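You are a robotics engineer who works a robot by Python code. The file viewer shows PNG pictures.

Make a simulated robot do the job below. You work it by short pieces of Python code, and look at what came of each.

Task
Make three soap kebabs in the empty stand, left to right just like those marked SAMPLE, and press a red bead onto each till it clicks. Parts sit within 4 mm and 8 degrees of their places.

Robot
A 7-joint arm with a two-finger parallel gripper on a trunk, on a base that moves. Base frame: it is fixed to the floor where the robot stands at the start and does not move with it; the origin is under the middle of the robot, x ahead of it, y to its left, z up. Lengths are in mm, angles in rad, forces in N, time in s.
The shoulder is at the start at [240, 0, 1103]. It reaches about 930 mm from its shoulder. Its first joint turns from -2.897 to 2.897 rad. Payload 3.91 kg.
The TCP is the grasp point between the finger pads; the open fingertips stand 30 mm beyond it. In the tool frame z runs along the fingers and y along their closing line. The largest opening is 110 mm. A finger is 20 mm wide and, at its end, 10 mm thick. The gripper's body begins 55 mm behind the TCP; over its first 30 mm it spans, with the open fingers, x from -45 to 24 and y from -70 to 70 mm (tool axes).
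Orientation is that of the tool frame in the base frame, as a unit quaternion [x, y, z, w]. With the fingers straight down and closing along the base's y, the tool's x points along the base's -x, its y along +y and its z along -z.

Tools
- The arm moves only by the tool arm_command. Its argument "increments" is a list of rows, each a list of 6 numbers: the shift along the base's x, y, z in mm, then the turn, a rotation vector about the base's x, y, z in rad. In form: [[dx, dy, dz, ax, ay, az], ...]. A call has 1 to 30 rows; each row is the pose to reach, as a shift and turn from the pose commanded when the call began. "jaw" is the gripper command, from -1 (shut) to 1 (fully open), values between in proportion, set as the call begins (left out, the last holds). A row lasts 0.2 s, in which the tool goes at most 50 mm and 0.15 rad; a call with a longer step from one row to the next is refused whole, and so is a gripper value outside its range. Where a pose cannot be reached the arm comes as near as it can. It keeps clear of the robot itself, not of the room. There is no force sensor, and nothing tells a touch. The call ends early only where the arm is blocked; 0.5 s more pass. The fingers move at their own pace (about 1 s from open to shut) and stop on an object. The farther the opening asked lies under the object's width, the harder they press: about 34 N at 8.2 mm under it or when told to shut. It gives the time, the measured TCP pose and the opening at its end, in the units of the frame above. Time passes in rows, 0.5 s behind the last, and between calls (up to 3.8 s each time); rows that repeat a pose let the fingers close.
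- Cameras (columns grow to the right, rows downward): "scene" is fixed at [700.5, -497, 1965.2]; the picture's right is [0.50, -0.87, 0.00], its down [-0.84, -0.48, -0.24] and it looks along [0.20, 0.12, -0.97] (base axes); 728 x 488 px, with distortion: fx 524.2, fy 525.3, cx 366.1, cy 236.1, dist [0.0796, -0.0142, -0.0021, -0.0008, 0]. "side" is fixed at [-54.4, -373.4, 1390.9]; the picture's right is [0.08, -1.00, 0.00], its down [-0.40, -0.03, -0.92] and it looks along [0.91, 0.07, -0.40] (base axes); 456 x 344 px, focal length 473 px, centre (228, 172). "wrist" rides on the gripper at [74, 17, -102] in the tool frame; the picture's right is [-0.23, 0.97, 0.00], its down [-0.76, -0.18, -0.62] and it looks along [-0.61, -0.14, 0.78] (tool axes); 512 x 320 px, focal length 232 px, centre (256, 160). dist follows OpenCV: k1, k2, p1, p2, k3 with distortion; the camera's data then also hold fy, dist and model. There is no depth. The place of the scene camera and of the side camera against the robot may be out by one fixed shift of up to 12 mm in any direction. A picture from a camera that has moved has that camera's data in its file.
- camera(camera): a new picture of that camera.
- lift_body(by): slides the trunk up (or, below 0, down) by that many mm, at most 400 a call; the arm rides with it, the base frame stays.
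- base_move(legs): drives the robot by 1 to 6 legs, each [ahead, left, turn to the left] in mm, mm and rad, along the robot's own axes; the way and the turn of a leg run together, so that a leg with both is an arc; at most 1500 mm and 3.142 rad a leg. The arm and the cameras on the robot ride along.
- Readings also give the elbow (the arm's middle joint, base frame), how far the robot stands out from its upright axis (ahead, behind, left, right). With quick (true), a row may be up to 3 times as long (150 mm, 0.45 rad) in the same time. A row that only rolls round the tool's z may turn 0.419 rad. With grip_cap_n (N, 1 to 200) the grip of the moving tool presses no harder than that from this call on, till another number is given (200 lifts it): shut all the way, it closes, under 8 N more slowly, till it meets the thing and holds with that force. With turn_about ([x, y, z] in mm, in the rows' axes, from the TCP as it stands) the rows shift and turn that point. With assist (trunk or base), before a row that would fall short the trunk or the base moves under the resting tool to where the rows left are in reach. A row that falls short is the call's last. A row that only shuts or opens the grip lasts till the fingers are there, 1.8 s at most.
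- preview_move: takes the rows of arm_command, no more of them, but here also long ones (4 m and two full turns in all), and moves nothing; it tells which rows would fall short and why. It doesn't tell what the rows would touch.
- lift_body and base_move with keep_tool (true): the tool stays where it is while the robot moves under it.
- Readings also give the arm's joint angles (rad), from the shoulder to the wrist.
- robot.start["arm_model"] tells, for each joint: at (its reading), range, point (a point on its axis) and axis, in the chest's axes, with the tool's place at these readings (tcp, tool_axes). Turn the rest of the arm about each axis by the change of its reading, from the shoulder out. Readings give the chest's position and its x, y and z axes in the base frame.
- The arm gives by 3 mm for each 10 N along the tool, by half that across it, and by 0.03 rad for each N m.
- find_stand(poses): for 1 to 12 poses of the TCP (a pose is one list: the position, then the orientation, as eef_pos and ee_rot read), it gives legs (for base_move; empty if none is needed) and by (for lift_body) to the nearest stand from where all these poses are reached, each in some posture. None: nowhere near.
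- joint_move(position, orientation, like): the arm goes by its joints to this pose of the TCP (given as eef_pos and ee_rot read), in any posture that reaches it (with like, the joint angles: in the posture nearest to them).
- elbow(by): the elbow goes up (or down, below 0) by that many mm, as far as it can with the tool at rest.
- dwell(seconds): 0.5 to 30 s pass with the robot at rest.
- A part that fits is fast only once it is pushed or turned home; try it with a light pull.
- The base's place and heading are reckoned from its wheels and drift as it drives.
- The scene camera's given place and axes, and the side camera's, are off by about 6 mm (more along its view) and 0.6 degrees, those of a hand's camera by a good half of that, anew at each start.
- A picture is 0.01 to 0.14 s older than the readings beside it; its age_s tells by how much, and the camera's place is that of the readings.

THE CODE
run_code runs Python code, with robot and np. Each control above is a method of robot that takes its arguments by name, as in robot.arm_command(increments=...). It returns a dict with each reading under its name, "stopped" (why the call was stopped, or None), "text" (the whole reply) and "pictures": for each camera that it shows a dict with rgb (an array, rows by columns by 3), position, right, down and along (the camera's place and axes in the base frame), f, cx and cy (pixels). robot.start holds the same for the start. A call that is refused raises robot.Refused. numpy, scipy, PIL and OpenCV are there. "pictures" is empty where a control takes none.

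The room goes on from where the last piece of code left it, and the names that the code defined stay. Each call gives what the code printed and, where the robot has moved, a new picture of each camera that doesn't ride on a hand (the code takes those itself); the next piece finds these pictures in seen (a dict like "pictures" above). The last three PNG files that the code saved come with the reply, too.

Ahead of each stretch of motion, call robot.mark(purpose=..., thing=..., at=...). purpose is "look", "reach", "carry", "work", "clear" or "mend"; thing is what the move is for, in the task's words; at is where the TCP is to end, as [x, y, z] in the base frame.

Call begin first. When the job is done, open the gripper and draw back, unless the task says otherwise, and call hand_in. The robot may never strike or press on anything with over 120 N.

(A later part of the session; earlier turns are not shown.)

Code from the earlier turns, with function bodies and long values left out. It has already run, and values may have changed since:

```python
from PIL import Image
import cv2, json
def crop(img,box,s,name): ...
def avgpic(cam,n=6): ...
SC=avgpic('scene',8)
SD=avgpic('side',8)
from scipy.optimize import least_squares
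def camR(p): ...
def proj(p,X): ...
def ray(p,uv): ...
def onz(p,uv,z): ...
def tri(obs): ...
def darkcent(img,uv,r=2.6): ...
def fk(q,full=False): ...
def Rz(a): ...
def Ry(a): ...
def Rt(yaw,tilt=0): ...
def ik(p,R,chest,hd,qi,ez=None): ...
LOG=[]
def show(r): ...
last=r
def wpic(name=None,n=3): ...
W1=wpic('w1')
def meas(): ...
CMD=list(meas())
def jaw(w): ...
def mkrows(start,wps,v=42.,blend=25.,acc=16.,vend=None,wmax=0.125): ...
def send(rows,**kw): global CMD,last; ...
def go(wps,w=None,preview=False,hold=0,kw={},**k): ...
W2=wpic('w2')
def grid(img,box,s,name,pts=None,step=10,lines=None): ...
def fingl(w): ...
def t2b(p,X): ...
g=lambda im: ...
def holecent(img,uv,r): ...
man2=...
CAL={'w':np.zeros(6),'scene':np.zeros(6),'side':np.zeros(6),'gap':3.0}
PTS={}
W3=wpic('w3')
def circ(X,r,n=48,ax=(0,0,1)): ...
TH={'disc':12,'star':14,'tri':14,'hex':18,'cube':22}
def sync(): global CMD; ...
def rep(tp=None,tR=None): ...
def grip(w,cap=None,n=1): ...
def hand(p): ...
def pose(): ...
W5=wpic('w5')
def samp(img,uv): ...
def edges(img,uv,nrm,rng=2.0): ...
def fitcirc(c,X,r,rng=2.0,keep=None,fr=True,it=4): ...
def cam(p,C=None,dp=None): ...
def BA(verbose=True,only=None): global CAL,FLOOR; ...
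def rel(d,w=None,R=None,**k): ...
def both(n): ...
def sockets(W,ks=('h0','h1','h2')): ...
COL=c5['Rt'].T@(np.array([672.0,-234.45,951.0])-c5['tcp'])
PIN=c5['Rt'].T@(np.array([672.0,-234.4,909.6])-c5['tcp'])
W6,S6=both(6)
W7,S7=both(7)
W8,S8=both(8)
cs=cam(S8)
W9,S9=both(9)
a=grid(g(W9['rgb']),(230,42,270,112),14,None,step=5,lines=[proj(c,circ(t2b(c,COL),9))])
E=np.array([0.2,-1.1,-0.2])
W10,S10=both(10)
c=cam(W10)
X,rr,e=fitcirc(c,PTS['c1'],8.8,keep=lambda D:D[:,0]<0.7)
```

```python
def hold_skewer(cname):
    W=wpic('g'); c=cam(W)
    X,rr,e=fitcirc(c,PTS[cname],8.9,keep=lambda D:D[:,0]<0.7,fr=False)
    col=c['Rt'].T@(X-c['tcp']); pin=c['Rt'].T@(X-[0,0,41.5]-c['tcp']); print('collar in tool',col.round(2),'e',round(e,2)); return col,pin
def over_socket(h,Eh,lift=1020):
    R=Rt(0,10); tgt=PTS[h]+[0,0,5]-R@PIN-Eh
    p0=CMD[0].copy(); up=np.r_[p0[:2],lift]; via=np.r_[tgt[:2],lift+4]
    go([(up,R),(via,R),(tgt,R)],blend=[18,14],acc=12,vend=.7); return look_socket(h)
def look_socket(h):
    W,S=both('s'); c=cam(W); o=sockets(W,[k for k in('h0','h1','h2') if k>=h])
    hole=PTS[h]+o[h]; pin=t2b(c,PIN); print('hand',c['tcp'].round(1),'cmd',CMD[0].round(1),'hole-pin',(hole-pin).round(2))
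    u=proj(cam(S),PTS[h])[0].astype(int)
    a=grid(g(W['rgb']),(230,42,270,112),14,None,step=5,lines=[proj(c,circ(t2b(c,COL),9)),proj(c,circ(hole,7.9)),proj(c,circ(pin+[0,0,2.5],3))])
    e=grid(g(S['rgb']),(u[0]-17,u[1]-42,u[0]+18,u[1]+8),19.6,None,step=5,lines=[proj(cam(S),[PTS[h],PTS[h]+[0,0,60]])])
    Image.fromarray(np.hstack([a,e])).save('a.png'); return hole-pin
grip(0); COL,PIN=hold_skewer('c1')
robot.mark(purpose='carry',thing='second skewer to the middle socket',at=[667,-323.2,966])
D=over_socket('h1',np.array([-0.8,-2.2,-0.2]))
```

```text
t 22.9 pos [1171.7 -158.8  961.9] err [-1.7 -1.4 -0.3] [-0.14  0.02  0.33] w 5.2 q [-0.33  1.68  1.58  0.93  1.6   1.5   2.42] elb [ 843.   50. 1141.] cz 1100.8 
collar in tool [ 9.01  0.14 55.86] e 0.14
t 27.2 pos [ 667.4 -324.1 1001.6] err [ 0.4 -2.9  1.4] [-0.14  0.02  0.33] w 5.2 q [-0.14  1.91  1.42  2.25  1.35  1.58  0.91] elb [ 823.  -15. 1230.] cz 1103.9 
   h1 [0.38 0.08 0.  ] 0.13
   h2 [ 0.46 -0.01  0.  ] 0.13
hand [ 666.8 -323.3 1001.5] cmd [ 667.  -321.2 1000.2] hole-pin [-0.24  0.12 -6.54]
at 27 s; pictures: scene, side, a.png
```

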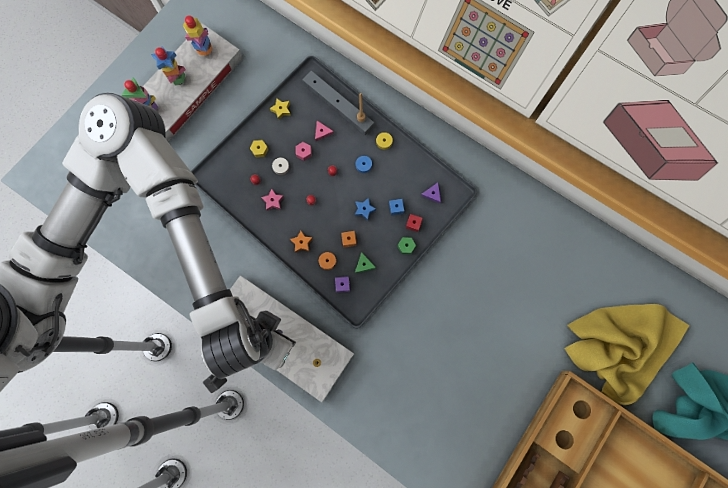

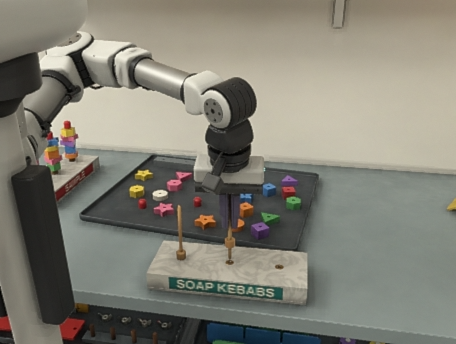

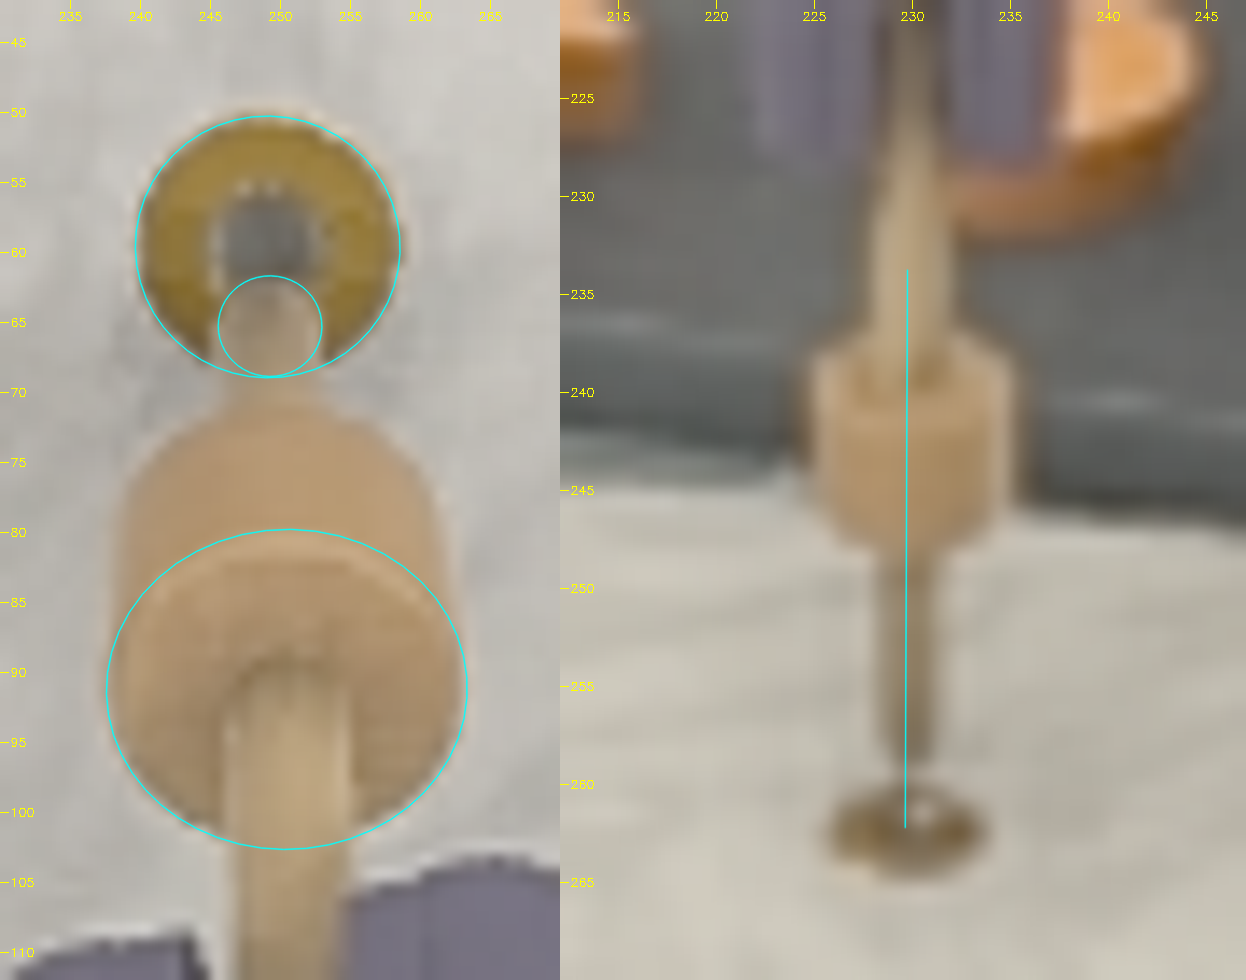

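```python
def seat_skewer(h,D):
    dz=D[2]-27.8-3
    send([[D[0],D[1],z,0,0,0] for z in np.array([.08,.22,.42,.64,.84,.95,1])*dz])
    W=wpic('seat'); c=cam(W); z=t2b(c,COL)[2]-PTS[h][2]; print('collar top above stand',z.round(1)); return z<15.3
def let_skewer():
    send([[0,0,2,0,0,0],[0,0,3,0,0,0]],jaw=jaw(30))
robot.mark(purpose='work',thing='push the second skewer into the middle socket',at=[667,-323.2,966])
if seat_skewer('h1',D):
    robot.mark(purpose='clear',thing='second skewer',at=[667,-323.2,966]); let_skewer()
    E=np.array([-0.6,-0.8,-0.2])
    robot.mark(purpose='reach',thing='third skewer',at=[1159.2,-227.3,962])
    go([((710,-319,1015),Rt(0,10)),((1098,-227.3-E[1],1015),Rt(0,10)),(np.array((1159.2,-227.3,962))-E,Rt(0,10))],blend=[25,40],acc=14); rep()
    W11,S11=both(11); c=cam(W11)
    X,rr,e=fitcirc(c,PTS['c2'],8.8,keep=lambda D:D[:,0]<0.7); print(X,rr,e,'in tool',c['Rt'].T@(X-c['tcp']))
    grid(g(W11['rgb']),(180,40,340,210),5,'a.png',lines=[proj(c,circ(X,rr))]+[proj(c,t2b(c,l)) for l in fingl(last['width']+CAL['gap'])])
```

```text
t 28.8 pos [ 665.9 -323.6  966.9] err [-0.8 -2.5  4.1] [ 0.08 -0.1   0.35] w 5.2 q [-0.13  1.88  1.51  2.27  1.44  1.53  0.87] elb [ 826.  -26. 1213.] cz 1104.2 
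collar top above stand 13.0
t 29.8 pos [ 665.4 -323.   966.1] err [-1.3 -1.9  0.3] [-0.03 -0.1   0.34] w 30.1 q [-0.12  1.88  1.52  2.27  1.44  1.53  0.87] elb [ 826.  -26. 1213.] cz 1103.8 
t 33.4 pos [1159.3 -227.1  961.9] err [-0.5 -0.6 -0.3] [ 0.08 -0.1   0.35] w 30.1 q [-0.2   1.69  1.61  0.87  1.58  1.49  2.35] elb [ 843.    4. 1142.] cz 1103.9 
  hand [1158.93 -226.62  961.29] err [-0.87 -0.12 -0.91] [ 0.09 -0.08  0.34]
[1158.48215031 -227.15015308  905.85429163] 9.023111683432465 0.12866338348623116 in tool [10.14751461 -0.61439845 54.50168766]
at 33 s; pictures: scene, side, a.png
```

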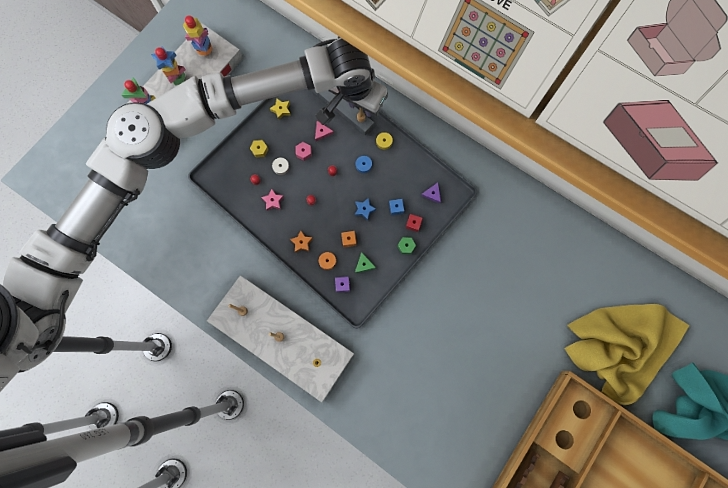

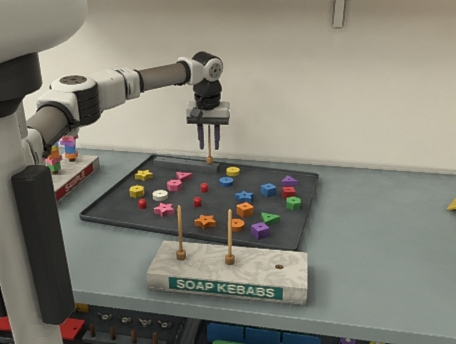

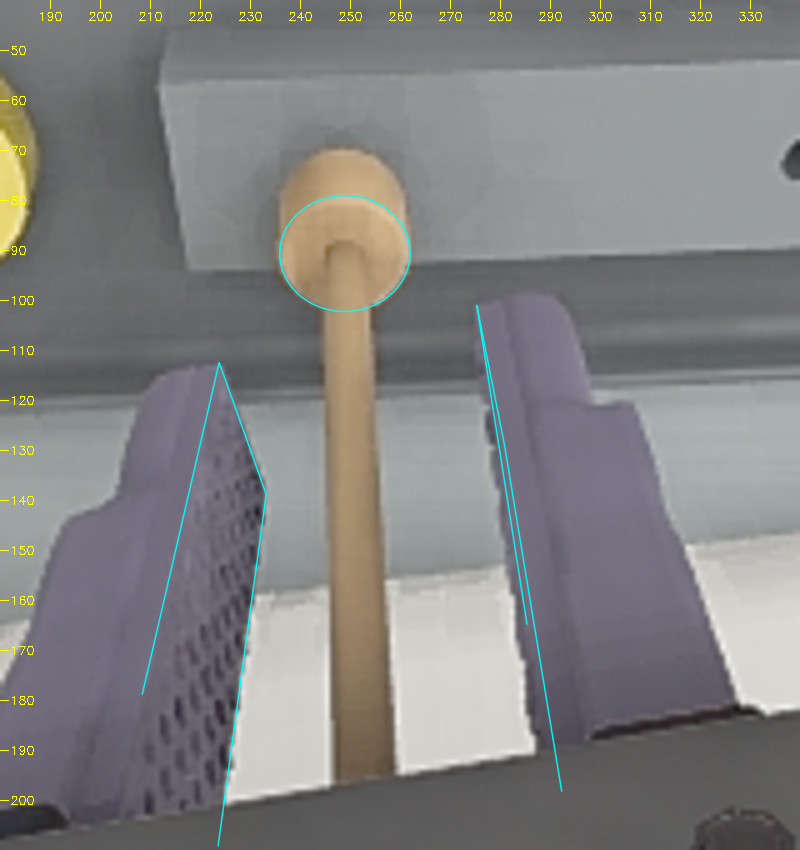

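```python
grip(0); PTS['c2'][2]=905.3; COL,PIN=hold_skewer('c2')
robot.mark(purpose='carry',thing='third skewer to the right socket',at=[660.6,-413.3,966])
D=over_socket('h2',np.array([-0.8,-2.2,0.3]))
```

```text
t 34.4 pos [1157.9 -225.9  960.7] err [-1.9  0.6 -1.5] [ 0.08 -0.1   0.35] w 5.0 q [-0.2   1.69  1.61  0.87  1.58  1.49  2.35] elb [ 845.    4. 1144.] cz 1103.9 
collar in tool [10.15  0.11 55.31] e 0.21
t 38.6 pos [ 661.1 -414.   999.2] err [-0.8 -2.9 -0.2] [-0.04 -0.1   0.46] w 5.0 q [0.11 1.89 1.52 1.98 1.4  1.6  0.93] elb [ 810. -102. 1218.] cz 1104.1 
   h2 [0.11 1.05 0.  ] 0.17
hand [ 661.5 -413.3  999.2] cmd [ 661.9 -411.1  999.4] hole-pin [-0.49  1.05 -4.54]
at 39 s; pictures: scene, side, a.png
```

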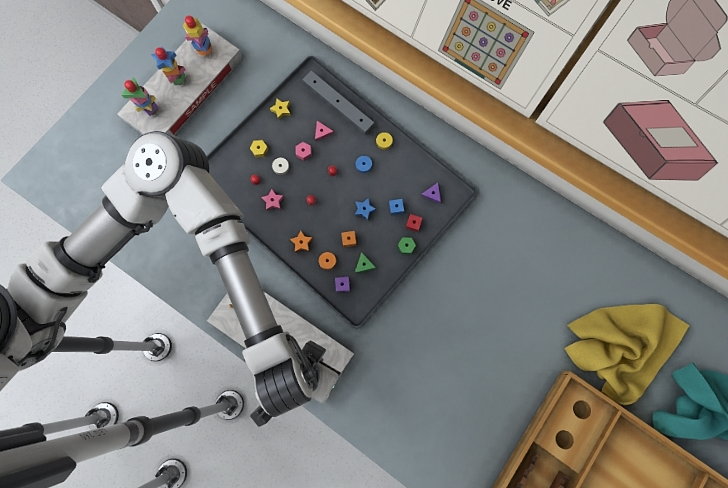

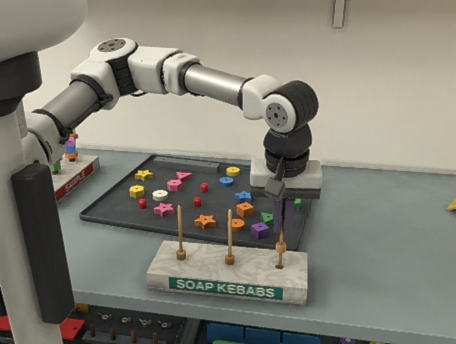

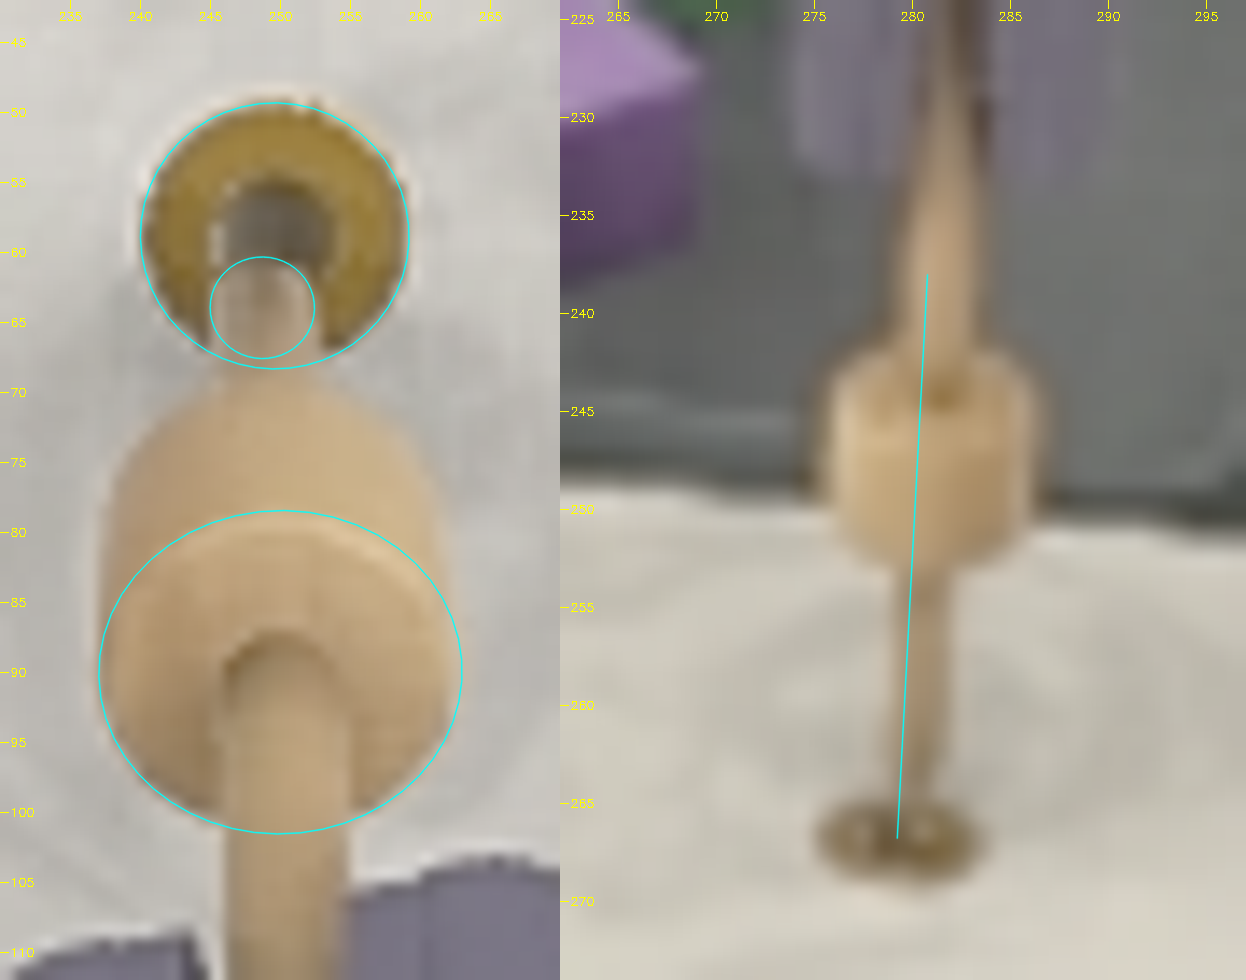

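```python
robot.mark(purpose='work',thing='push the third skewer into the right socket',at=[660.6,-413.3,966])
if seat_skewer('h2',D):
    robot.mark(purpose='clear',thing='third skewer',at=[660.6,-413.3,966]); let_skewer()
# shapes: polygon with a vertex at angle 0
def poly(kind,a,b=None):
    n={'tri':3,'cube':4,'hex':6,'disc':24,'star':10}[kind]; t=np.arange(n)*2*np.pi/n
    r=np.full(n,float(a))
    if kind=='star': r[1::2]=b
    return np.c_[r*np.cos(t),r*np.sin(t)]
SYM={'tri':120,'cube':90,'hex':60,'star':72,'disc':15}
DIM={'tri':[23,0],'cube':[18.4,0],'hex':[18,0],'disc':[17,0],'star':[23,11.5]}
def outline(kind,xy,yaw,z,dim=None):
    P=poly(kind,*(DIM[kind] if dim is None else dim))@Rz(np.radians(yaw))[:2,:2].T+xy
    return np.c_[P,np.full(len(P),z)]
def edgepts(V,m):
    t=np.linspace(.18,.82,m) if m>1 else np.array([.5]); V2=np.roll(V,-1,0)
    return (V[:,None]+t[None,:,None]*(V2-V)[:,None]).reshape(-1,3),np.repeat(V2-V,len(t),0)
NP={'tri':12,'cube':9,'hex':6,'disc':2,'star':4}
def fittop(cs,kind,xy,yaw,z,free=False,rngs=(1.5,1.2,.8),masks=None):
    x=np.r_[xy,yaw,DIM[kind]].astype(float); x0=x.copy()
    for rng in rngs:
        T=[]
        for i,c in enumerate(cs):
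            P,d=edgepts(outline(kind,x[:2],x[2],z,x[3:]),NP[kind]); uv=proj(c,P); tg=proj(c,P+.01*d)-uv; n=np.c_[tg[:,1],-tg[:,0]];n/=np.linalg.norm(n,axis=1)[:,None]
            o,m=edges(c['rgb'],uv,n,rng); w=np.clip(m/25,0,1)
            if masks is not None: w=w*masks[i](uv)
            T.append((uv+o[:,None]*n,n,w))
        def f(y):
            P,_=edgepts(outline(kind,y[:2],y[2],z,y[3:]),NP[kind])
            return np.concatenate([((proj(c,P)-t)*n).sum(1)*w for c,(t,n,w) in zip(cs,T)]+[(y[3:]-x0[3:])*(0.02 if free else 5),[(y[2]-x0[2])*.002]])
        s=least_squares(f,x,loss='cauchy',f_scale=.25); x=s.x
    return x,np.median(np.abs(s.fun[s.fun!=0]))
def yawsearch(c,kind,xy,z):
    best=[]
    for y in np.arange(0,SYM[kind],2.):
        V=outline(kind,xy,y,z); P,d=edgepts(V,NP[kind]); n=np.c_[d[:,1],-d[:,0],0*d[:,0]];n/=np.linalg.norm(n,axis=1)[:,None]
        ref=samp(c['rgb'],proj(c,circ(np.r_[xy,z],7.5))).mean(0)
        best.append(np.linalg.norm(samp(c['rgb'],proj(c,P+1.8*n))-ref,axis=1).mean()-np.linalg.norm(samp(c['rgb'],proj(c,P-1.8*n))-ref,axis=1).mean())
    return 2.*np.argmax(best)
SOAP={}; csc=cam(SC); c2=cam(W2); LL=[];LW=[]
for k in [n for n in PTS if n[1:] in TH]:
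    kind=k[1:]; y=yawsearch(csc,kind,PTS[k][:2],PTS[k][2])
    x,e=fittop([csc],kind,PTS[k][:2],y,PTS[k][2],free=True); s='%s scene %s %.2f'%(k,np.round(x-np.r_[PTS[k][:2],0,0,0],1),e); LL.append(proj(csc,outline(kind,x[:2],x[2],PTS[k][2],x[3:])[list(range(len(poly(kind,1,1))))+[0]]))
    SOAP[k]={'xy':PTS[k][:2].copy(),'yaw':x[2]}
    if k in man2:
        x,e=fittop([c2],kind,PTS[k][:2],x[2],PTS[k][2],free=True,rngs=(2.5,1.5,1)); s+=' | w2 %s %.2f'%(np.round(x-np.r_[PTS[k][:2],0,0,0],1),e); LW.append(proj(c2,outline(kind,x[:2],x[2],PTS[k][2],x[3:])[list(range(len(poly(kind,1,1))))+[0]]))
    print(s)
grid(SC['rgb'],(240,90,450,300),5,'a.png',lines=LL,step=0); grid(W2['rgb'],(0,0,260,190),5,'b.png',lines=LW,step=0)
```

```text
t 40.1 pos [ 661.6 -413.1  966.1] err [ 0.2 -3.1  2.1] [ 0.08 -0.1   0.35] w 5.0 q [0.12 1.85 1.58 2.   1.46 1.56 0.91] elb [ 813. -105. 1204.] cz 1104.2 
collar top above stand 12.5
t 41.1 pos [ 661.4 -412.5  966.6] err [ 0.  -2.5 -0.4] [ 0.08 -0.1   0.35] w 30.0 q [0.12 1.86 1.58 2.   1.45 1.56 0.91] elb [ 813. -108. 1203.] cz 1104.1 
bcube scene [-0.3  0.4 83.2 20.1  0. ] 0.15 | w2 [-0.1  0.1 84.7 19.8  0. ] 0.13
bdisc scene [-0.1 -0.   3.9 18.2  0. ] 0.08 | w2 [-0.   0.1  0.1 18.3  0. ] 0.08
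bstar scene [ 0.  -0.   9.1 25.7 13.4] 0.12 | w2 [ 0.1  0.2  8.5 25.8 13.6] 0.11
ghex scene [-0.3 -0.3 57.9 19.2  0. ] 0.06
gtri scene [ 0.2  0.3 42.6 26.   0. ] 0.09
ocube scene [ 0.2  0.3 82.8 20.   0. ] 0.06
odisc scene [-0.   0.   6.3 18.3  0. ] 0.08
ostar scene [ 0.3 -0.  34.4 25.1 13.5] 0.06
phex scene [ 0.3 -0.4 32.8 19.1  0. ] 0.07 | w2 [ 0.2  0.2 33.5 19.1  0. ] 0.06
pstar scene [-0.  -0.1 35.5 25.6 13.4] 0.08 | w2 [ 0.1 -0.2 35.  24.9 13.5] 0.10
ptri scene [ 0.2 -0.2 55.3 26.1  0. ] 0.05 | w2 [-0.   0.1 55.1 26.1  0. ] 0.09
rcube scene [ 0.2 -0.2 56.7 19.8  0. ] 0.08
vcube scene [ 0.1 -0.1 79.  20.   0. ] 0.06
vtri scene [ 0.  -0.2  6.1 26.   0. ] 0.09 | w2 [-0.2  0.8  6.3 25.9  0. ] 0.10
wdisc scene [ 0.1 -0.   6.3 18.2  0. ] 0.09 | w2 [ 0.1 -0.1  0.8 18.3  0. ] 0.08
ydisc scene [-0.1 -0.2 10.8 18.3  0. ] 0.12 | w2 [-0.   0.1 15.7 18.2  0. ] 0.09
yhex scene [-0.2 -0.1  6.6 19.2  0. ] 0.06 | w2 [-0.1 -0.1  6.5 19.2  0. ] 0.11
ystar scene [-0.  -0.  53.  25.9 13.5] 0.08 | w2 [ 0.1 -0.1 52.9 24.7 13.7] 0.10
at 41 s; pictures: scene, side, a.png, b.png
```

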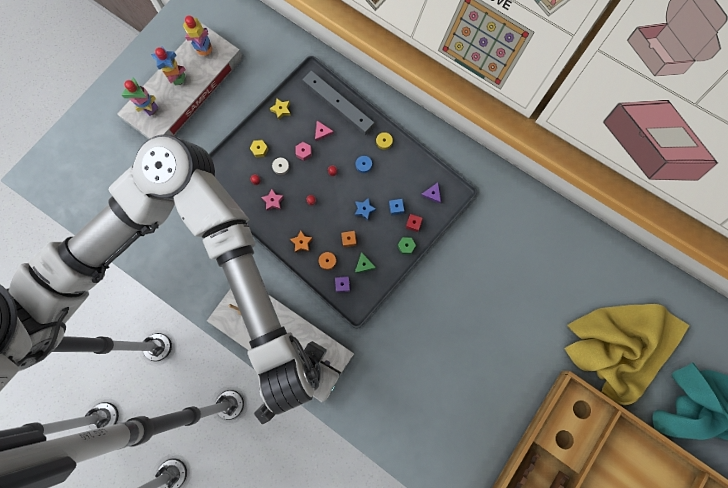

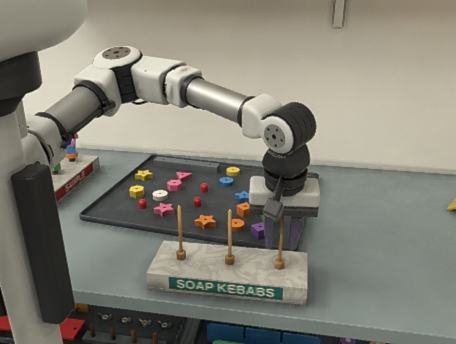

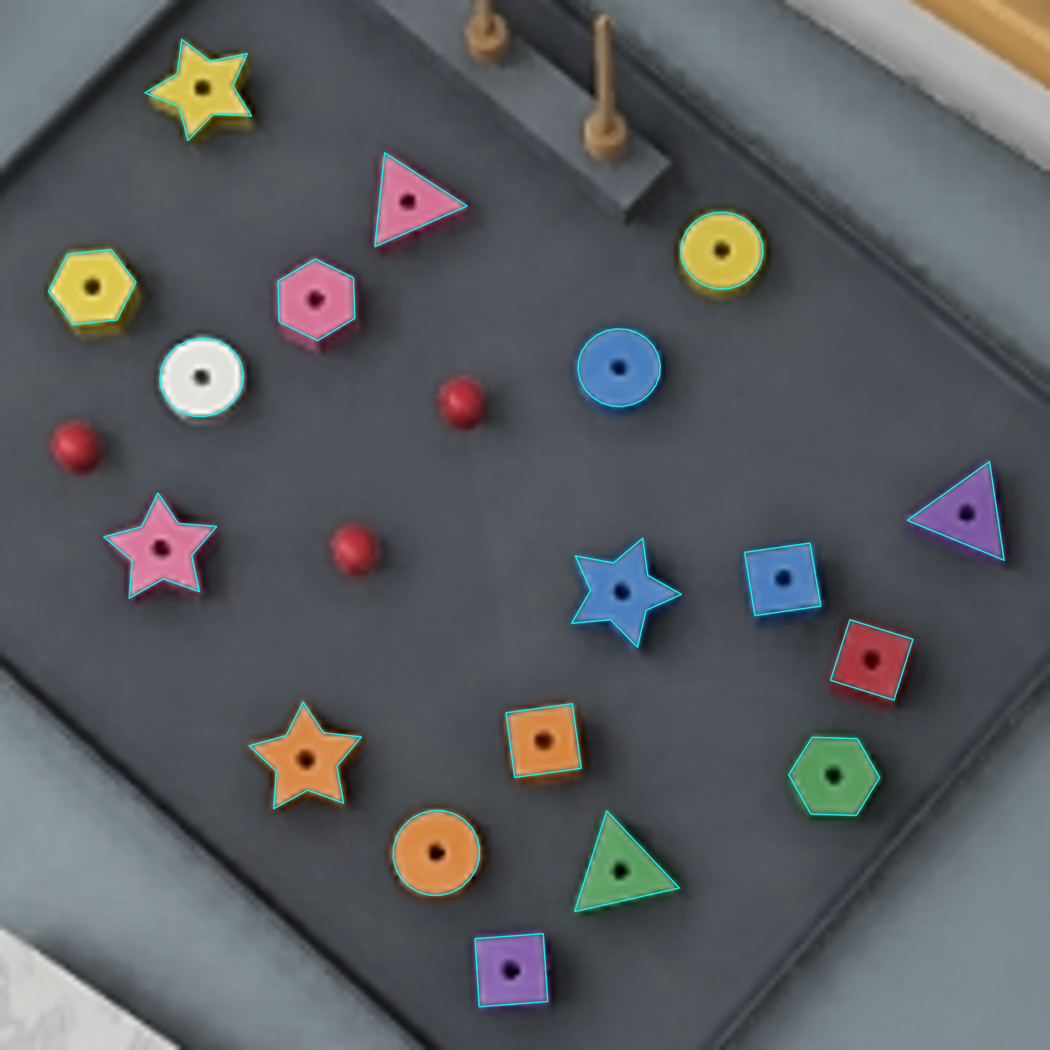

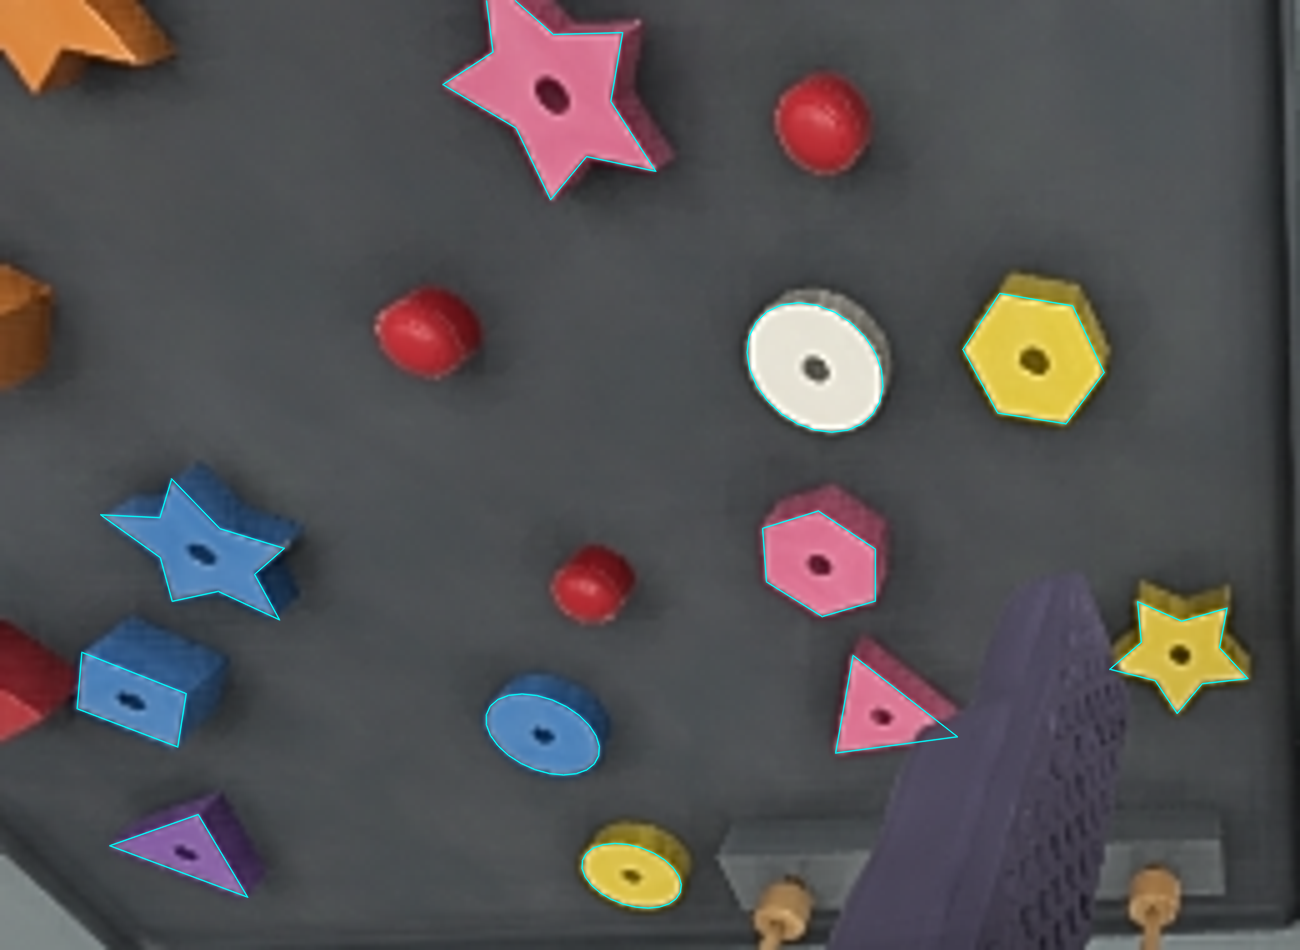

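```python
DIM={'tri':[26,0],'cube':[19.8,0],'hex':[19,0],'disc':[18.1,0],'star':[25.2,13.5]}
KEB=[['vcube','ystar','bdisc','phex','gtri'],['ghex','ptri','ocube','ydisc','bstar'],['odisc','bcube','vtri','pstar','yhex']]
SS=4
def render(c,box,xy,z0,names,yaws):
    "face labels of one stack, supersampled"
    lab=np.zeros(((box[3]-box[1])*SS,(box[2]-box[0])*SS),np.uint8); z=z0; nid=1; cp=c['position']; own=[-1]
    f=lambda V:np.round(((proj(c,V)-box[:2])*SS-.5)*16).astype(np.int32)
    items=[('disc',[9,0],13,0)]+[(n[1:],DIM[n[1:]],TH[n[1:]],y) for n,y in zip(names,yaws)]+[('disc',[10,0],14,0),('disc',[8.5,0],4,0),('disc',[5,0],2.5,0)]
    z=z0-13
    for j,(kind,dim,h,y) in enumerate(items):
        A=outline(kind,xy,y,z,dim);B=A+[0,0,h]; n=len(A); fa=f(A);fb=f(B); A2=np.roll(A,-1,0); d=A2-A; mid=(A+A2)/2
        vis=(d[:,1]*(cp[0]-mid[:,0])-d[:,0]*(cp[1]-mid[:,1]))>0
        for i in np.argsort(-np.linalg.norm(mid[:,:2]-cp[:2],axis=1)):
            if vis[i]: cv2.fillConvexPoly(lab,np.array([fa[i],fa[(i+1)%n],fb[(i+1)%n],fb[i]]),int(nid+(i if kind!='disc' else i//3)),8,4)
        m=n if kind!='disc' else 8
        cv2.fillPoly(lab,[fb],int(nid+m),8,4); nid+=m+1; own+=[min(j,6)]*(m+1); z+=h
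    return lab,np.array(own)
def feat(img):
    l=np.log(img+12.); return np.stack([l[...,0]-l[...,1],l[...,2]-l[...,1],l.mean(2)],-1)
def mkview(c,xy,z0,hidebody=False):
    V=np.vstack([circ(np.r_[xy,z],30) for z in (z0-10,z0+100)]); u=proj(c,V); H,Wd=c['rgb'].shape[:2]
    box=np.array([max(0,u[:,0].min()),max(0,u[:,1].min()),min(Wd,u[:,0].max()),min(H,u[:,1].max())]).astype(int)
    im=c['rgb'][box[1]:box[3],box[0]:box[2]]; im=cv2.resize(im,None,fx=SS,fy=SS,interpolation=cv2.INTER_CUBIC).clip(0,255)
    ok=np.ones(im.shape[:2],bool)
    if hidebody:
        yy,xx=np.mgrid[:im.shape[0],:im.shape[1]]; u=box[0]+xx/SS; v=box[1]+yy/SS; ok=v<226-(u-66)*(226-165)/(440-66)-1
    return dict(c=c,box=box,im=im,F=feat(im),ok=ok)
def cost(views,xy,z0,names,yaws):
    tot=0
    for V in views:
        lab,own=render(V['c'],V['box'],xy,z0,names,yaws); l=lab[V['ok']]; F=V['F'][V['ok']]; o=own[l]+1
        n=np.bincount(o,minlength=8)+1e-6
        for k in (0,1):
            mu=np.bincount(o,F[:,k],8)/n; tot+=np.minimum((F[:,k]-mu[o])**2,.25).sum()
        nl=np.bincount(l,minlength=len(own))+1e-6; mu=np.bincount(l,F[:,2],len(own))/nl
        tot+=(np.minimum((F[:,2]-mu[l])**2,.1)*(l>0)).sum()*.7+0.01*(l==0).sum()
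    return tot/SS/SS
csd=cam(SD); c1=cam(W1); SAMP=[]
init=[((176,503),(226,315)),((358,306),(391,218)),((535,114),(538,134))]
from scipy.optimize import minimize
out=[]
for i,names in enumerate(KEB):
    xy=tri([(csc,np.array(init[i][0])/6+[100,0]),(csd,np.array(init[i][1])/8+[0,105])])[0][:2]; z0=910.
    views=[mkview(csc,xy,z0),mkview(csd,xy,z0)]+([mkview(c1,xy,z0,True)] if i==0 else [])+[mkview(c2,xy,z0,True)]
    yaws=np.zeros(5)
    for it in range(3):
        for j in (4,3,2,1,0):
            kind=names[j][1:]
            if kind=='disc': continue
            ys=np.arange(0,SYM[kind],4.) if it<2 else yaws[j]+np.arange(-6,6.1,1)
            cc=[cost(views,xy,z0,names,np.r_[yaws[:j],y,yaws[j+1:]]) for y in ys]; yaws[j]=ys[np.argmin(cc)]
        s=minimize(lambda x:cost(views,x[:2],x[2],names,yaws),np.r_[xy,z0],method='Nelder-Mead',options=dict(initial_simplex=np.r_[xy,z0]+np.vstack([np.zeros(3),np.eye(3)*1.5]),maxfev=45)); xy=s.x[:2];z0=s.x[2]
    print(i,xy.round(1),round(z0,1),dict(zip(names,yaws))); SAMP.append((xy,z0,yaws,views))
    row=[]
    for V in views:
        lab,own=render(V['c'],V['box'],xy,z0,names,yaws); s_=400/max(lab.shape); im=cv2.resize(V['im'],None,fx=s_,fy=s_).astype(np.uint8); lb=cv2.resize(lab,None,fx=s_,fy=s_,interpolation=cv2.INTER_NEAREST)
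        e=(np.diff(lb,axis=0,prepend=lb[:1])!=0)|(np.diff(lb,axis=1,prepend=lb[:,:1])!=0); im[e]=(im[e]*.3+178).astype(np.uint8)
        t=np.zeros((400,400,3),np.uint8); t[:im.shape[0],:im.shape[1]]=im[:400,:400]; row.append(t)
    while len(row)<4: row.append(np.zeros((400,400,3),np.uint8))
    out.append(np.hstack(row))
Image.fromarray(np.vstack(out)).save('a.png')
```

```text
0 [942.2 174.5] 912.3 {'vcube': np.float64(40.0), 'ystar': np.float64(36.0), 'bdisc': np.float64(0.0), 'phex': np.float64(36.0), 'gtri': np.float64(33.0)}
1 [1033.6  165.2] 910.0 {'ghex': np.float64(23.0), 'ptri': np.float64(77.0), 'ocube': np.float64(88.0), 'ydisc': np.float64(0.0), 'bstar': np.float64(39.0)}
2 [1122.3  153.7] 911.6 {'odisc': np.float64(0.0), 'bcube': np.float64(63.0), 'vtri': np.float64(103.0), 'pstar': np.float64(15.0), 'yhex': np.float64(5.0)}
at 41 s; pictures: a.png
```

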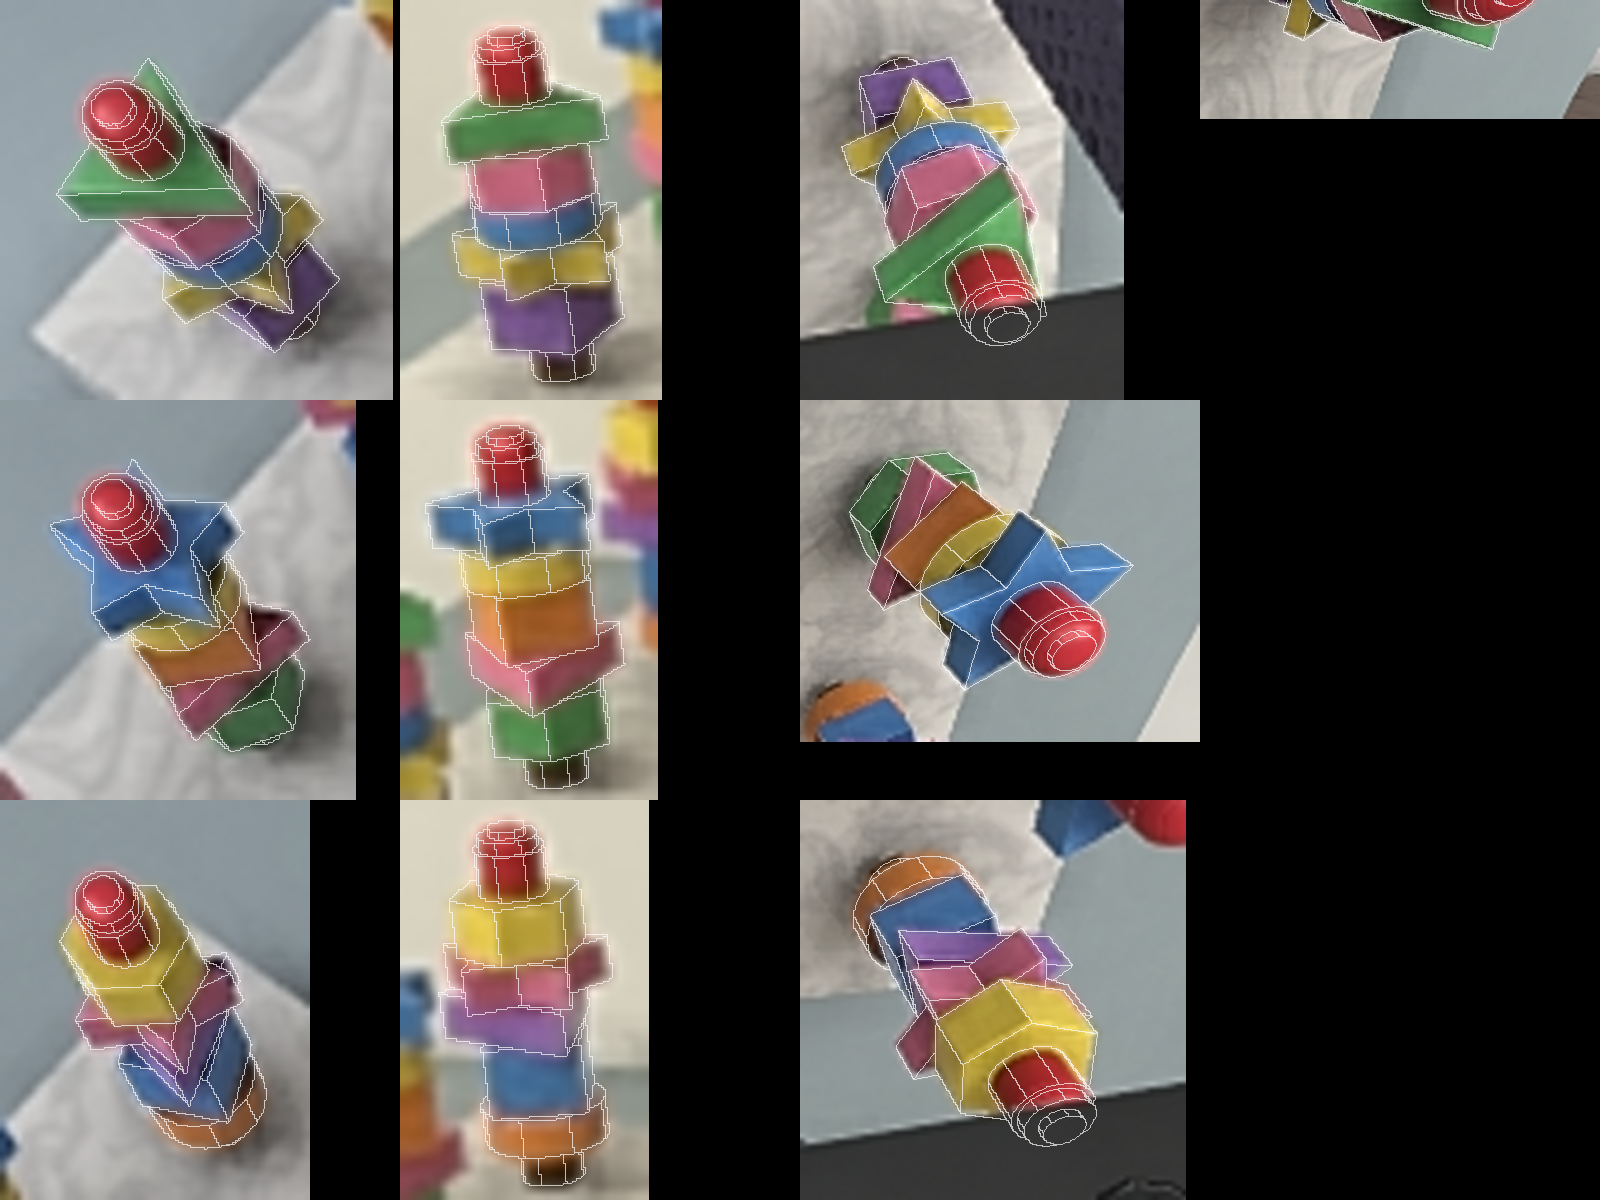

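```python
print('rack',onz(cam(W3),np.array([(91,143),(697,113),(695,202)])/2.5,887).round(0),onz(csc,np.array([(140,355),(641,772),(714,699)])/8+[285,35],887).round(0))
for a,b in [((140,355),(416,256)),((641,772),(737,287)),((714,699),(751,267))]: print(tri([(csc,np.array(a)/8+[285,35]),(csd,np.array(b)/5+[70,110])]))
def redcent(c,X,r):
    u=proj(c,X)[0]; im=c['rgb']; n=int(r)+1; yy,xx=np.mgrid[int(u[1])-n:int(u[1])+n+1,int(u[0])-n:int(u[0])+n+1]; v=im[yy,xx]
    w=np.clip(((v[...,0]-v[...,1])/(v[...,0]+20)-.15)/.3,0,1)*(np.hypot(xx+.5-u[0],yy+.5-u[1])<r); return np.array([(w*(xx+.5)).sum(),(w*(yy+.5)).sum()])/w.sum()
BEAD=[]
for X in ([925,-94,874],[945,-224,874],[1025,-229,874]):
    o=[(csc,redcent(csc,X,9)),(csd,redcent(csd,X,8)),(c2,redcent(c2,X,16))]; r_=tri(o); print('bead',r_); BEAD.append(r_[0])
print('tray',onz(csc,np.array([(30,408),(395,50),(888,458),(531,862)])/3+[180,40],873).round(0))
TGT={}
for i,names in enumerate(KEB):
    for n,y in zip(names,SAMP[i][2]): TGT[n]=(y-87.5)%SYM[n[1:]]
RACK=np.array([[1177,-62],[1137,-250],[1170,-257],[1210,-69]],float)
def pdist(A,B):
    def d(P,Q):
        Q2=np.roll(Q,-1,0);e=Q2-Q;t=np.clip(((P[:,None]-Q)*e).sum(2)/(e*e).sum(1),0,1);return np.linalg.norm(P[:,None]-Q-t[...,None]*e,axis=2).min()
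    ins=lambda P,Q:any(cv2.pointPolygonTest(Q.astype(np.float32),(float(p[0]),float(p[1])),False)>0 for p in P)
    return -1 if ins(A,B) or ins(B,A) else min(d(A,B),d(B,A))
WID={'cube':28,'hex':32.9,'disc':36.2,'tri':39,'star':43.2}
def gcenter(n,psi):
    "point between the pads for closing axis psi+90"
    kind=n[1:]; ax=np.array([-np.sin(np.radians(psi)),np.cos(np.radians(psi))]); off={'tri':6.5,'star':3.5}.get(kind,0)
    if off:
        d=(psi+90-SOAP[n]['yaw']+1)%SYM[kind]; off*=1 if d<SYM[kind]/4 else -1
    return SOAP[n]['xy']+off*ax
def clearance(n,psi,gone,extra=12):
    ctr=gcenter(n,psi); R=Rz(np.radians(psi))[:2,:2]; h=(WID[n[1:]]+extra)/2+1
    F=[np.array([[-10,s*h],[10,s*h],[10,s*(h+12)],[-10,s*(h+12)]])@R.T+ctr for s in(-1,1)]
    obs=[outline(k[1:],SOAP[k]['xy'],SOAP[k]['yaw'],0)[:,:2] for k in SOAP if k!=n and k not in gone]+[circ(b,10,12)[:-1,:2] for b in BEAD]+[RACK]
    return min(pdist(f,o) for f in F for o in obs)
gone=[]
for n in sum(KEB,[]):
    kind=n[1:]; y=SOAP[n]['yaw']; per={'cube':90,'hex':60,'tri':60,'star':36,'disc':20}[kind]; b={'cube':y+45,'hex':y,'tri':y+30,'star':y+18,'disc':0}[kind]%per
    rot=(TGT[n]-y)%SYM[kind]
    print(n,'rot',round(rot,1),round(rot-SYM[kind],1),[(round(p,1),round(clearance(n,p,gone))) for p in b+per*np.arange(-3,5) if -60<=p<=75]); gone.append(n)
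```

```text
rack [[1139. -245.  887.]
 [1177.  -62.  887.]
 [1206.  -68.  887.]] [[1178.  -63.  887.]
 [1139. -249.  887.]
 [1168. -255.  887.]]
(array([1181.23206261,  -60.35399006,  879.14474588]), [array([0.05, 0.03]), array([-0.04, -0.01])])
(array([1139.73398665, -249.40078895,  884.56812505]), [array([0.52, 0.33]), array([-0.47, -0.12])])
(array([1168.74077549, -255.22883734,  884.62813212]), [array([0.14, 0.09]), array([-0.12, -0.03])])
bead (array([926.23484248, -93.36162517, 873.72136113]), [array([-0.12, -0.01]), array([0.06, 0.04]), array([-0.01,  0.15])])
bead (array([ 946.91109647, -222.80209646,  873.42503305]), [array([-0.07,  0.03]), array([-0.04,  0.08]), array([-0.06,  0.24])])
bead (array([1028.04015693, -228.74029253,  873.24129908]), [array([-0.1, -0. ]), array([0.04, 0.07]), array([-0.02,  0.15])])
tray [[ 863.   33.  873.]
 [1243.  -46.  873.]
 [1139. -526.  873.]
 [ 761. -446.  873.]]
vcube rot 53.5 -36.5 [(np.float64(-56.0), 10), (np.float64(34.0), 14)]
ystar rot 39.5 -32.5 [(np.float64(-37.0), 58), (np.float64(-1.0), 42), (np.float64(35.0), 46), (np.float64(71.0), 35)]
bdisc rot 13.6 -1.4 [(np.int64(-60), 22), (np.int64(-40), 31), (np.int64(-20), 39), (np.int64(0), 31), (np.int64(20), 24), (np.int64(40), 22), (np.int64(60), 15)]
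phex rot 35.7 -24.3 [(np.float64(-27.2), 29), (np.float64(32.8), 9)]
gtri rot 22.9 -97.1 [(np.float64(-47.4), -1), (np.float64(12.6), 21), (np.float64(72.6), 31)]
ghex rot 57.6 -2.4 [(np.float64(-2.1), 24), (np.float64(57.9), 6)]
ptri rot 54.2 -65.8 [(np.float64(-34.7), 31), (np.float64(25.3), 23)]
ocube rot 7.7 -82.3 [(np.float64(-52.2), 21), (np.float64(37.8), 16)]
ydisc rot 6.7 -8.3 [(np.int64(-60), 10), (np.int64(-40), 3), (np.int64(-20), 2), (np.int64(0), 2), (np.int64(20), 3), (np.int64(40), 10), (np.int64(60), 22)]
bstar rot 14.4 -57.6 [(np.float64(-44.9), 43), (np.float64(-8.9), 23), (np.float64(27.1), 10), (np.float64(63.1), 17)]
odisc rot 11.2 -3.8 [(np.int64(-60), 26), (np.int64(-40), 19), (np.int64(-20), 8), (np.int64(0), 7), (np.int64(20), 7), (np.int64(40), 17), (np.int64(60), 28)]
bcube rot 72.3 -17.7 [(np.float64(-51.8), 8), (np.float64(38.2), 12)]
vtri rot 9.4 -110.6 [(np.float64(-23.9), 46), (np.float64(36.1), 36)]
pstar rot 36.0 -36.0 [(np.float64(-54.5), 16), (np.float64(-18.5), 15), (np.float64(17.5), 18), (np.float64(53.5), 30)]
yhex rot 30.9 -29.1 [(np.float64(-53.4), 17), (np.float64(6.6), 8), (np.float64(66.6), 34)]
at 41 s; pictures: none, as the robot has not moved
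```

```python
print([ (i,p['name'],p['tcp'].round(0).tolist()) for i,p in enumerate(LOG)])
HZ=PTS['h1'][2]; SYAW=np.arctan2(*(PTS['h0']-PTS['h2'])[[1,0]])-np.pi/2; RS=Rz(SYAW)
gx,gy=np.meshgrid(np.arange(-60,60.1,.5),np.arange(-146,146.1,.5),indexing='ij')
GP=np.stack([gx,gy,0*gx],-1).reshape(-1,3)@RS.T+PTS['h1']
def hull(m,uv):
    cv2.fillConvexPoly(m,cv2.convexHull(np.clip(np.round(uv),-2000,2000).astype(np.int32)),1)
def boxpts(x,y,z): return np.array([[a,b,c_] for a in x for b in y for c_ in z],float)
def handmask(c,extra=[]):
    m=np.zeros((320,512),np.uint8)
    cv2.fillPoly(m,[np.array([[0,320],[16,290],[64,225],[442,162],[508,228],[512,320]],np.int32)],1)
    w=c['width']/2
    for s in(-1,1):
        hull(m,proj(c,t2b(c,boxpts((-11,11),(s*w,s*(w+13)),(31,-40))))); hull(m,proj(c,t2b(c,boxpts((-12,12),(s*w,s*(w+21)),(10,-50)))))
    for V in extra:
        V=V[(V-c['position'])@c['along']>15]
        if len(V)>2: hull(m,proj(c,V))
    return m
def cyl(X,r,z0,z1): return np.vstack([circ(np.r_[X[:2],z0],r,16),circ(np.r_[X[:2],z1],r,16)])
def hp(gray,ok):
    o=ok.astype(np.float32); G=lambda a,s:cv2.GaussianBlur(a,(0,0),s); l=np.log(gray+5).astype(np.float32)*o
    return np.where(ok,G(l,1.6)/(G(o,1.6)+1e-6)-G(l,9)/(G(o,9)+1e-6),0)
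INS=(np.abs(gx)<51)&(np.abs(gy)<136)
def ortho(c,extra):
    m=cv2.dilate(handmask(c,extra),np.ones((5,5),np.uint8)); uv=proj(c,GP); fr=(GP-c['position'])@c['along']>20
    ok=(uv[:,0]>2)&(uv[:,0]<510)&(uv[:,1]>2)&(uv[:,1]<318)&fr; ui=np.clip(uv,0,[511,319]).astype(int); ok&=m[ui[:,1],ui[:,0]]==0
    v=samp(c['rgb'],uv); return v.reshape(*gx.shape,3),ok.reshape(gx.shape)
def skx(ks): return sum([[cyl(PTS[k],4.5,HZ,HZ+110),cyl(PTS[k],12,HZ,HZ+15)] for k in ks],[])
def rings(): return [cyl(PTS[k],10,HZ,HZ) for k in('h0','h1','h2')]
def heldsk(c): return [cyl(c['tcp'],12,c['tcp'][2]-100,c['tcp'][2]-20)]
v,ok=ortho(cam(W5),heldsk(cam(W5))+rings()); REF=hp(v.mean(2),ok&INS); REFOK=ok&INS
def locate(W,extra,verbose=True):
    "correct a wrist picture's pose by the marbling of the stand"
    W['dp']=np.zeros(6); c=cam(W)
    for it in range(4):
        v,ok=ortho(c,extra); ok=ok&INS&REFOK; okk=cv2.erode(ok.astype(np.uint8),np.ones((5,5),np.uint8))>0
        if okk.sum()<1500: print('  locate: too little seen',okk.sum()); return cam(W)
        I=hp(v.mean(2),ok); Iy=(np.roll(I,-1,1)-np.roll(I,1,1));Ix=(np.roll(I,-1,0)-np.roll(I,1,0))
        Ry_=(np.roll(REF,-1,1)-np.roll(REF,1,1));Rx_=(np.roll(REF,-1,0)-np.roll(REF,1,0))
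        if it==0:
            best=max(((np.roll(I*okk,(a,b),(0,1))*REF).sum(),a,b) for a in range(-6,7,2) for b in range(-6,7,2))
            W['dp'][:3]+=RS@[best[1]*.5,best[2]*.5,0]; c=cam(W); continue
        gain=np.sqrt((REF[okk]**2).sum()/(I[okk]**2).sum()); G=np.c_[(Ix*gain+Rx_)[okk],(Iy*gain+Ry_)[okk],np.zeros(okk.sum())]/2@RS.T
        P=GP[okk.ravel()]; d=P-c['position']; e=(I*gain-REF)[okk]
        Gp=G.copy(); Gp[:,2]=-(G[:,:2]*d[:,:2]).sum(1)/d[:,2]
        J=np.c_[Gp,np.cross(P-c['tcp'],Gp)]; sg=1.48*np.median(np.abs(e)); w=1/(1+(e/(2*sg))**2)/sg**2/60
        Pr=np.diag(1/np.array([.8]*3+[.0012]*3)**2); H=J.T@(J*w[:,None])+Pr
        W['dp']=W['dp']+np.linalg.solve(H,J.T@(w*e)-Pr@W['dp']); c=cam(W)
    cc=np.corrcoef(I[okk],REF[okk])[0,1]
    if verbose: print('  locate dp',W['dp'][:3].round(2),np.degrees(W['dp'][3:]).round(2),'corr',cc.round(2),'n',okk.sum(),'sd',np.sqrt(np.diag(np.linalg.inv(H)))[:3].round(2))
    W['corr']=cc; return c
acc=[REF*REFOK];cnt=[REFOK*1.]
sp=[p for p in LOG if p['name']=='ws']
for P_,ks in ((W6,[]),(W7,[]),(sp[0],['h0']),(sp[1],['h0','h1'])):
    ex=heldsk(cam(P_))+rings()+skx(ks); c=locate(P_,ex); sockets(P_,[k for k in('h0','h1','h2') if k not in ks]); v,ok=ortho(c,ex); acc.append(hp(v.mean(2),ok&INS)); cnt.append((ok&INS)*1.)
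REFOK=sum(cnt)>0; REF=(sum(acc)/np.maximum(sum(cnt),1)).astype(np.float32)
Image.fromarray(np.clip(128+REF*1500,0,255).astype(np.uint8)).resize((1170,482)).save('a.png')
```

```text
[(0, 'w1', [773.0, 108.0, 1123.0]), (1, 'w2', [961.0, 8.0, 1105.0]), (2, 'w3', [1185.0, -88.0, 985.0]), (3, 'w4', [1187.0, -91.0, 962.0]), (4, 'w5', [670.0, -234.0, 1008.0]), (5, 'w6', [675.0, -234.0, 998.0]), (6, 'w7', [674.0, -232.0, 986.0]), (7, 'w8', [673.0, -231.0, 966.0]), (8, 'w9', [673.0, -232.0, 969.0]), (9, 'w10', [1172.0, -159.0, 962.0]), (10, 'g', [1172.0, -159.0, 962.0]), (11, 'ws', [667.0, -324.0, 1002.0]), (12, 'seat', [666.0, -324.0, 967.0]), (13, 'w11', [1159.0, -227.0, 962.0]), (14, 'g', [1158.0, -226.0, 961.0]), (15, 'ws', [661.0, -414.0, 999.0]), (16, 'seat', [662.0, -413.0, 966.0])]
  locate dp [-0.7  -1.15  0.66] [-0.04  0.02  0.07] corr 0.98 n 83903 sd [0.07 0.03 0.07]
   h0 [ 0.05 -0.    0.  ] 0.16
   h1 [ 0.02 -0.02  0.  ] 0.12
   h2 [ 0.04 -0.03  0.  ] 0.1
  locate dp [-1.03 -0.66 -0.4 ] [-0.03  0.06 -0.02] corr 0.97 n 79785 sd [0.07 0.03 0.08]
   h0 [0.15 0.01 0.  ] 0.19
   h1 [-0.04  0.03  0.  ] 0.12
   h2 [ 0.06 -0.08  0.  ] 0.12
  locate dp [-0.25 -0.21  0.31] [0.11 0.12 0.  ] corr 0.96 n 66576 sd [0.1  0.07 0.06]
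   h1 [0.06 0.05 0.  ] 0.11
   h2 [ 0.06 -0.1   0.  ] 0.12
  locate dp [-0.34 -1.13  0.93] [ 0.04 -0.   -0.01] corr 0.93 n 47372 sd [0.11 0.08 0.11]
   h2 [ 0.2  -0.09  0.  ] 0.15
at 41 s; pictures: a.png
```

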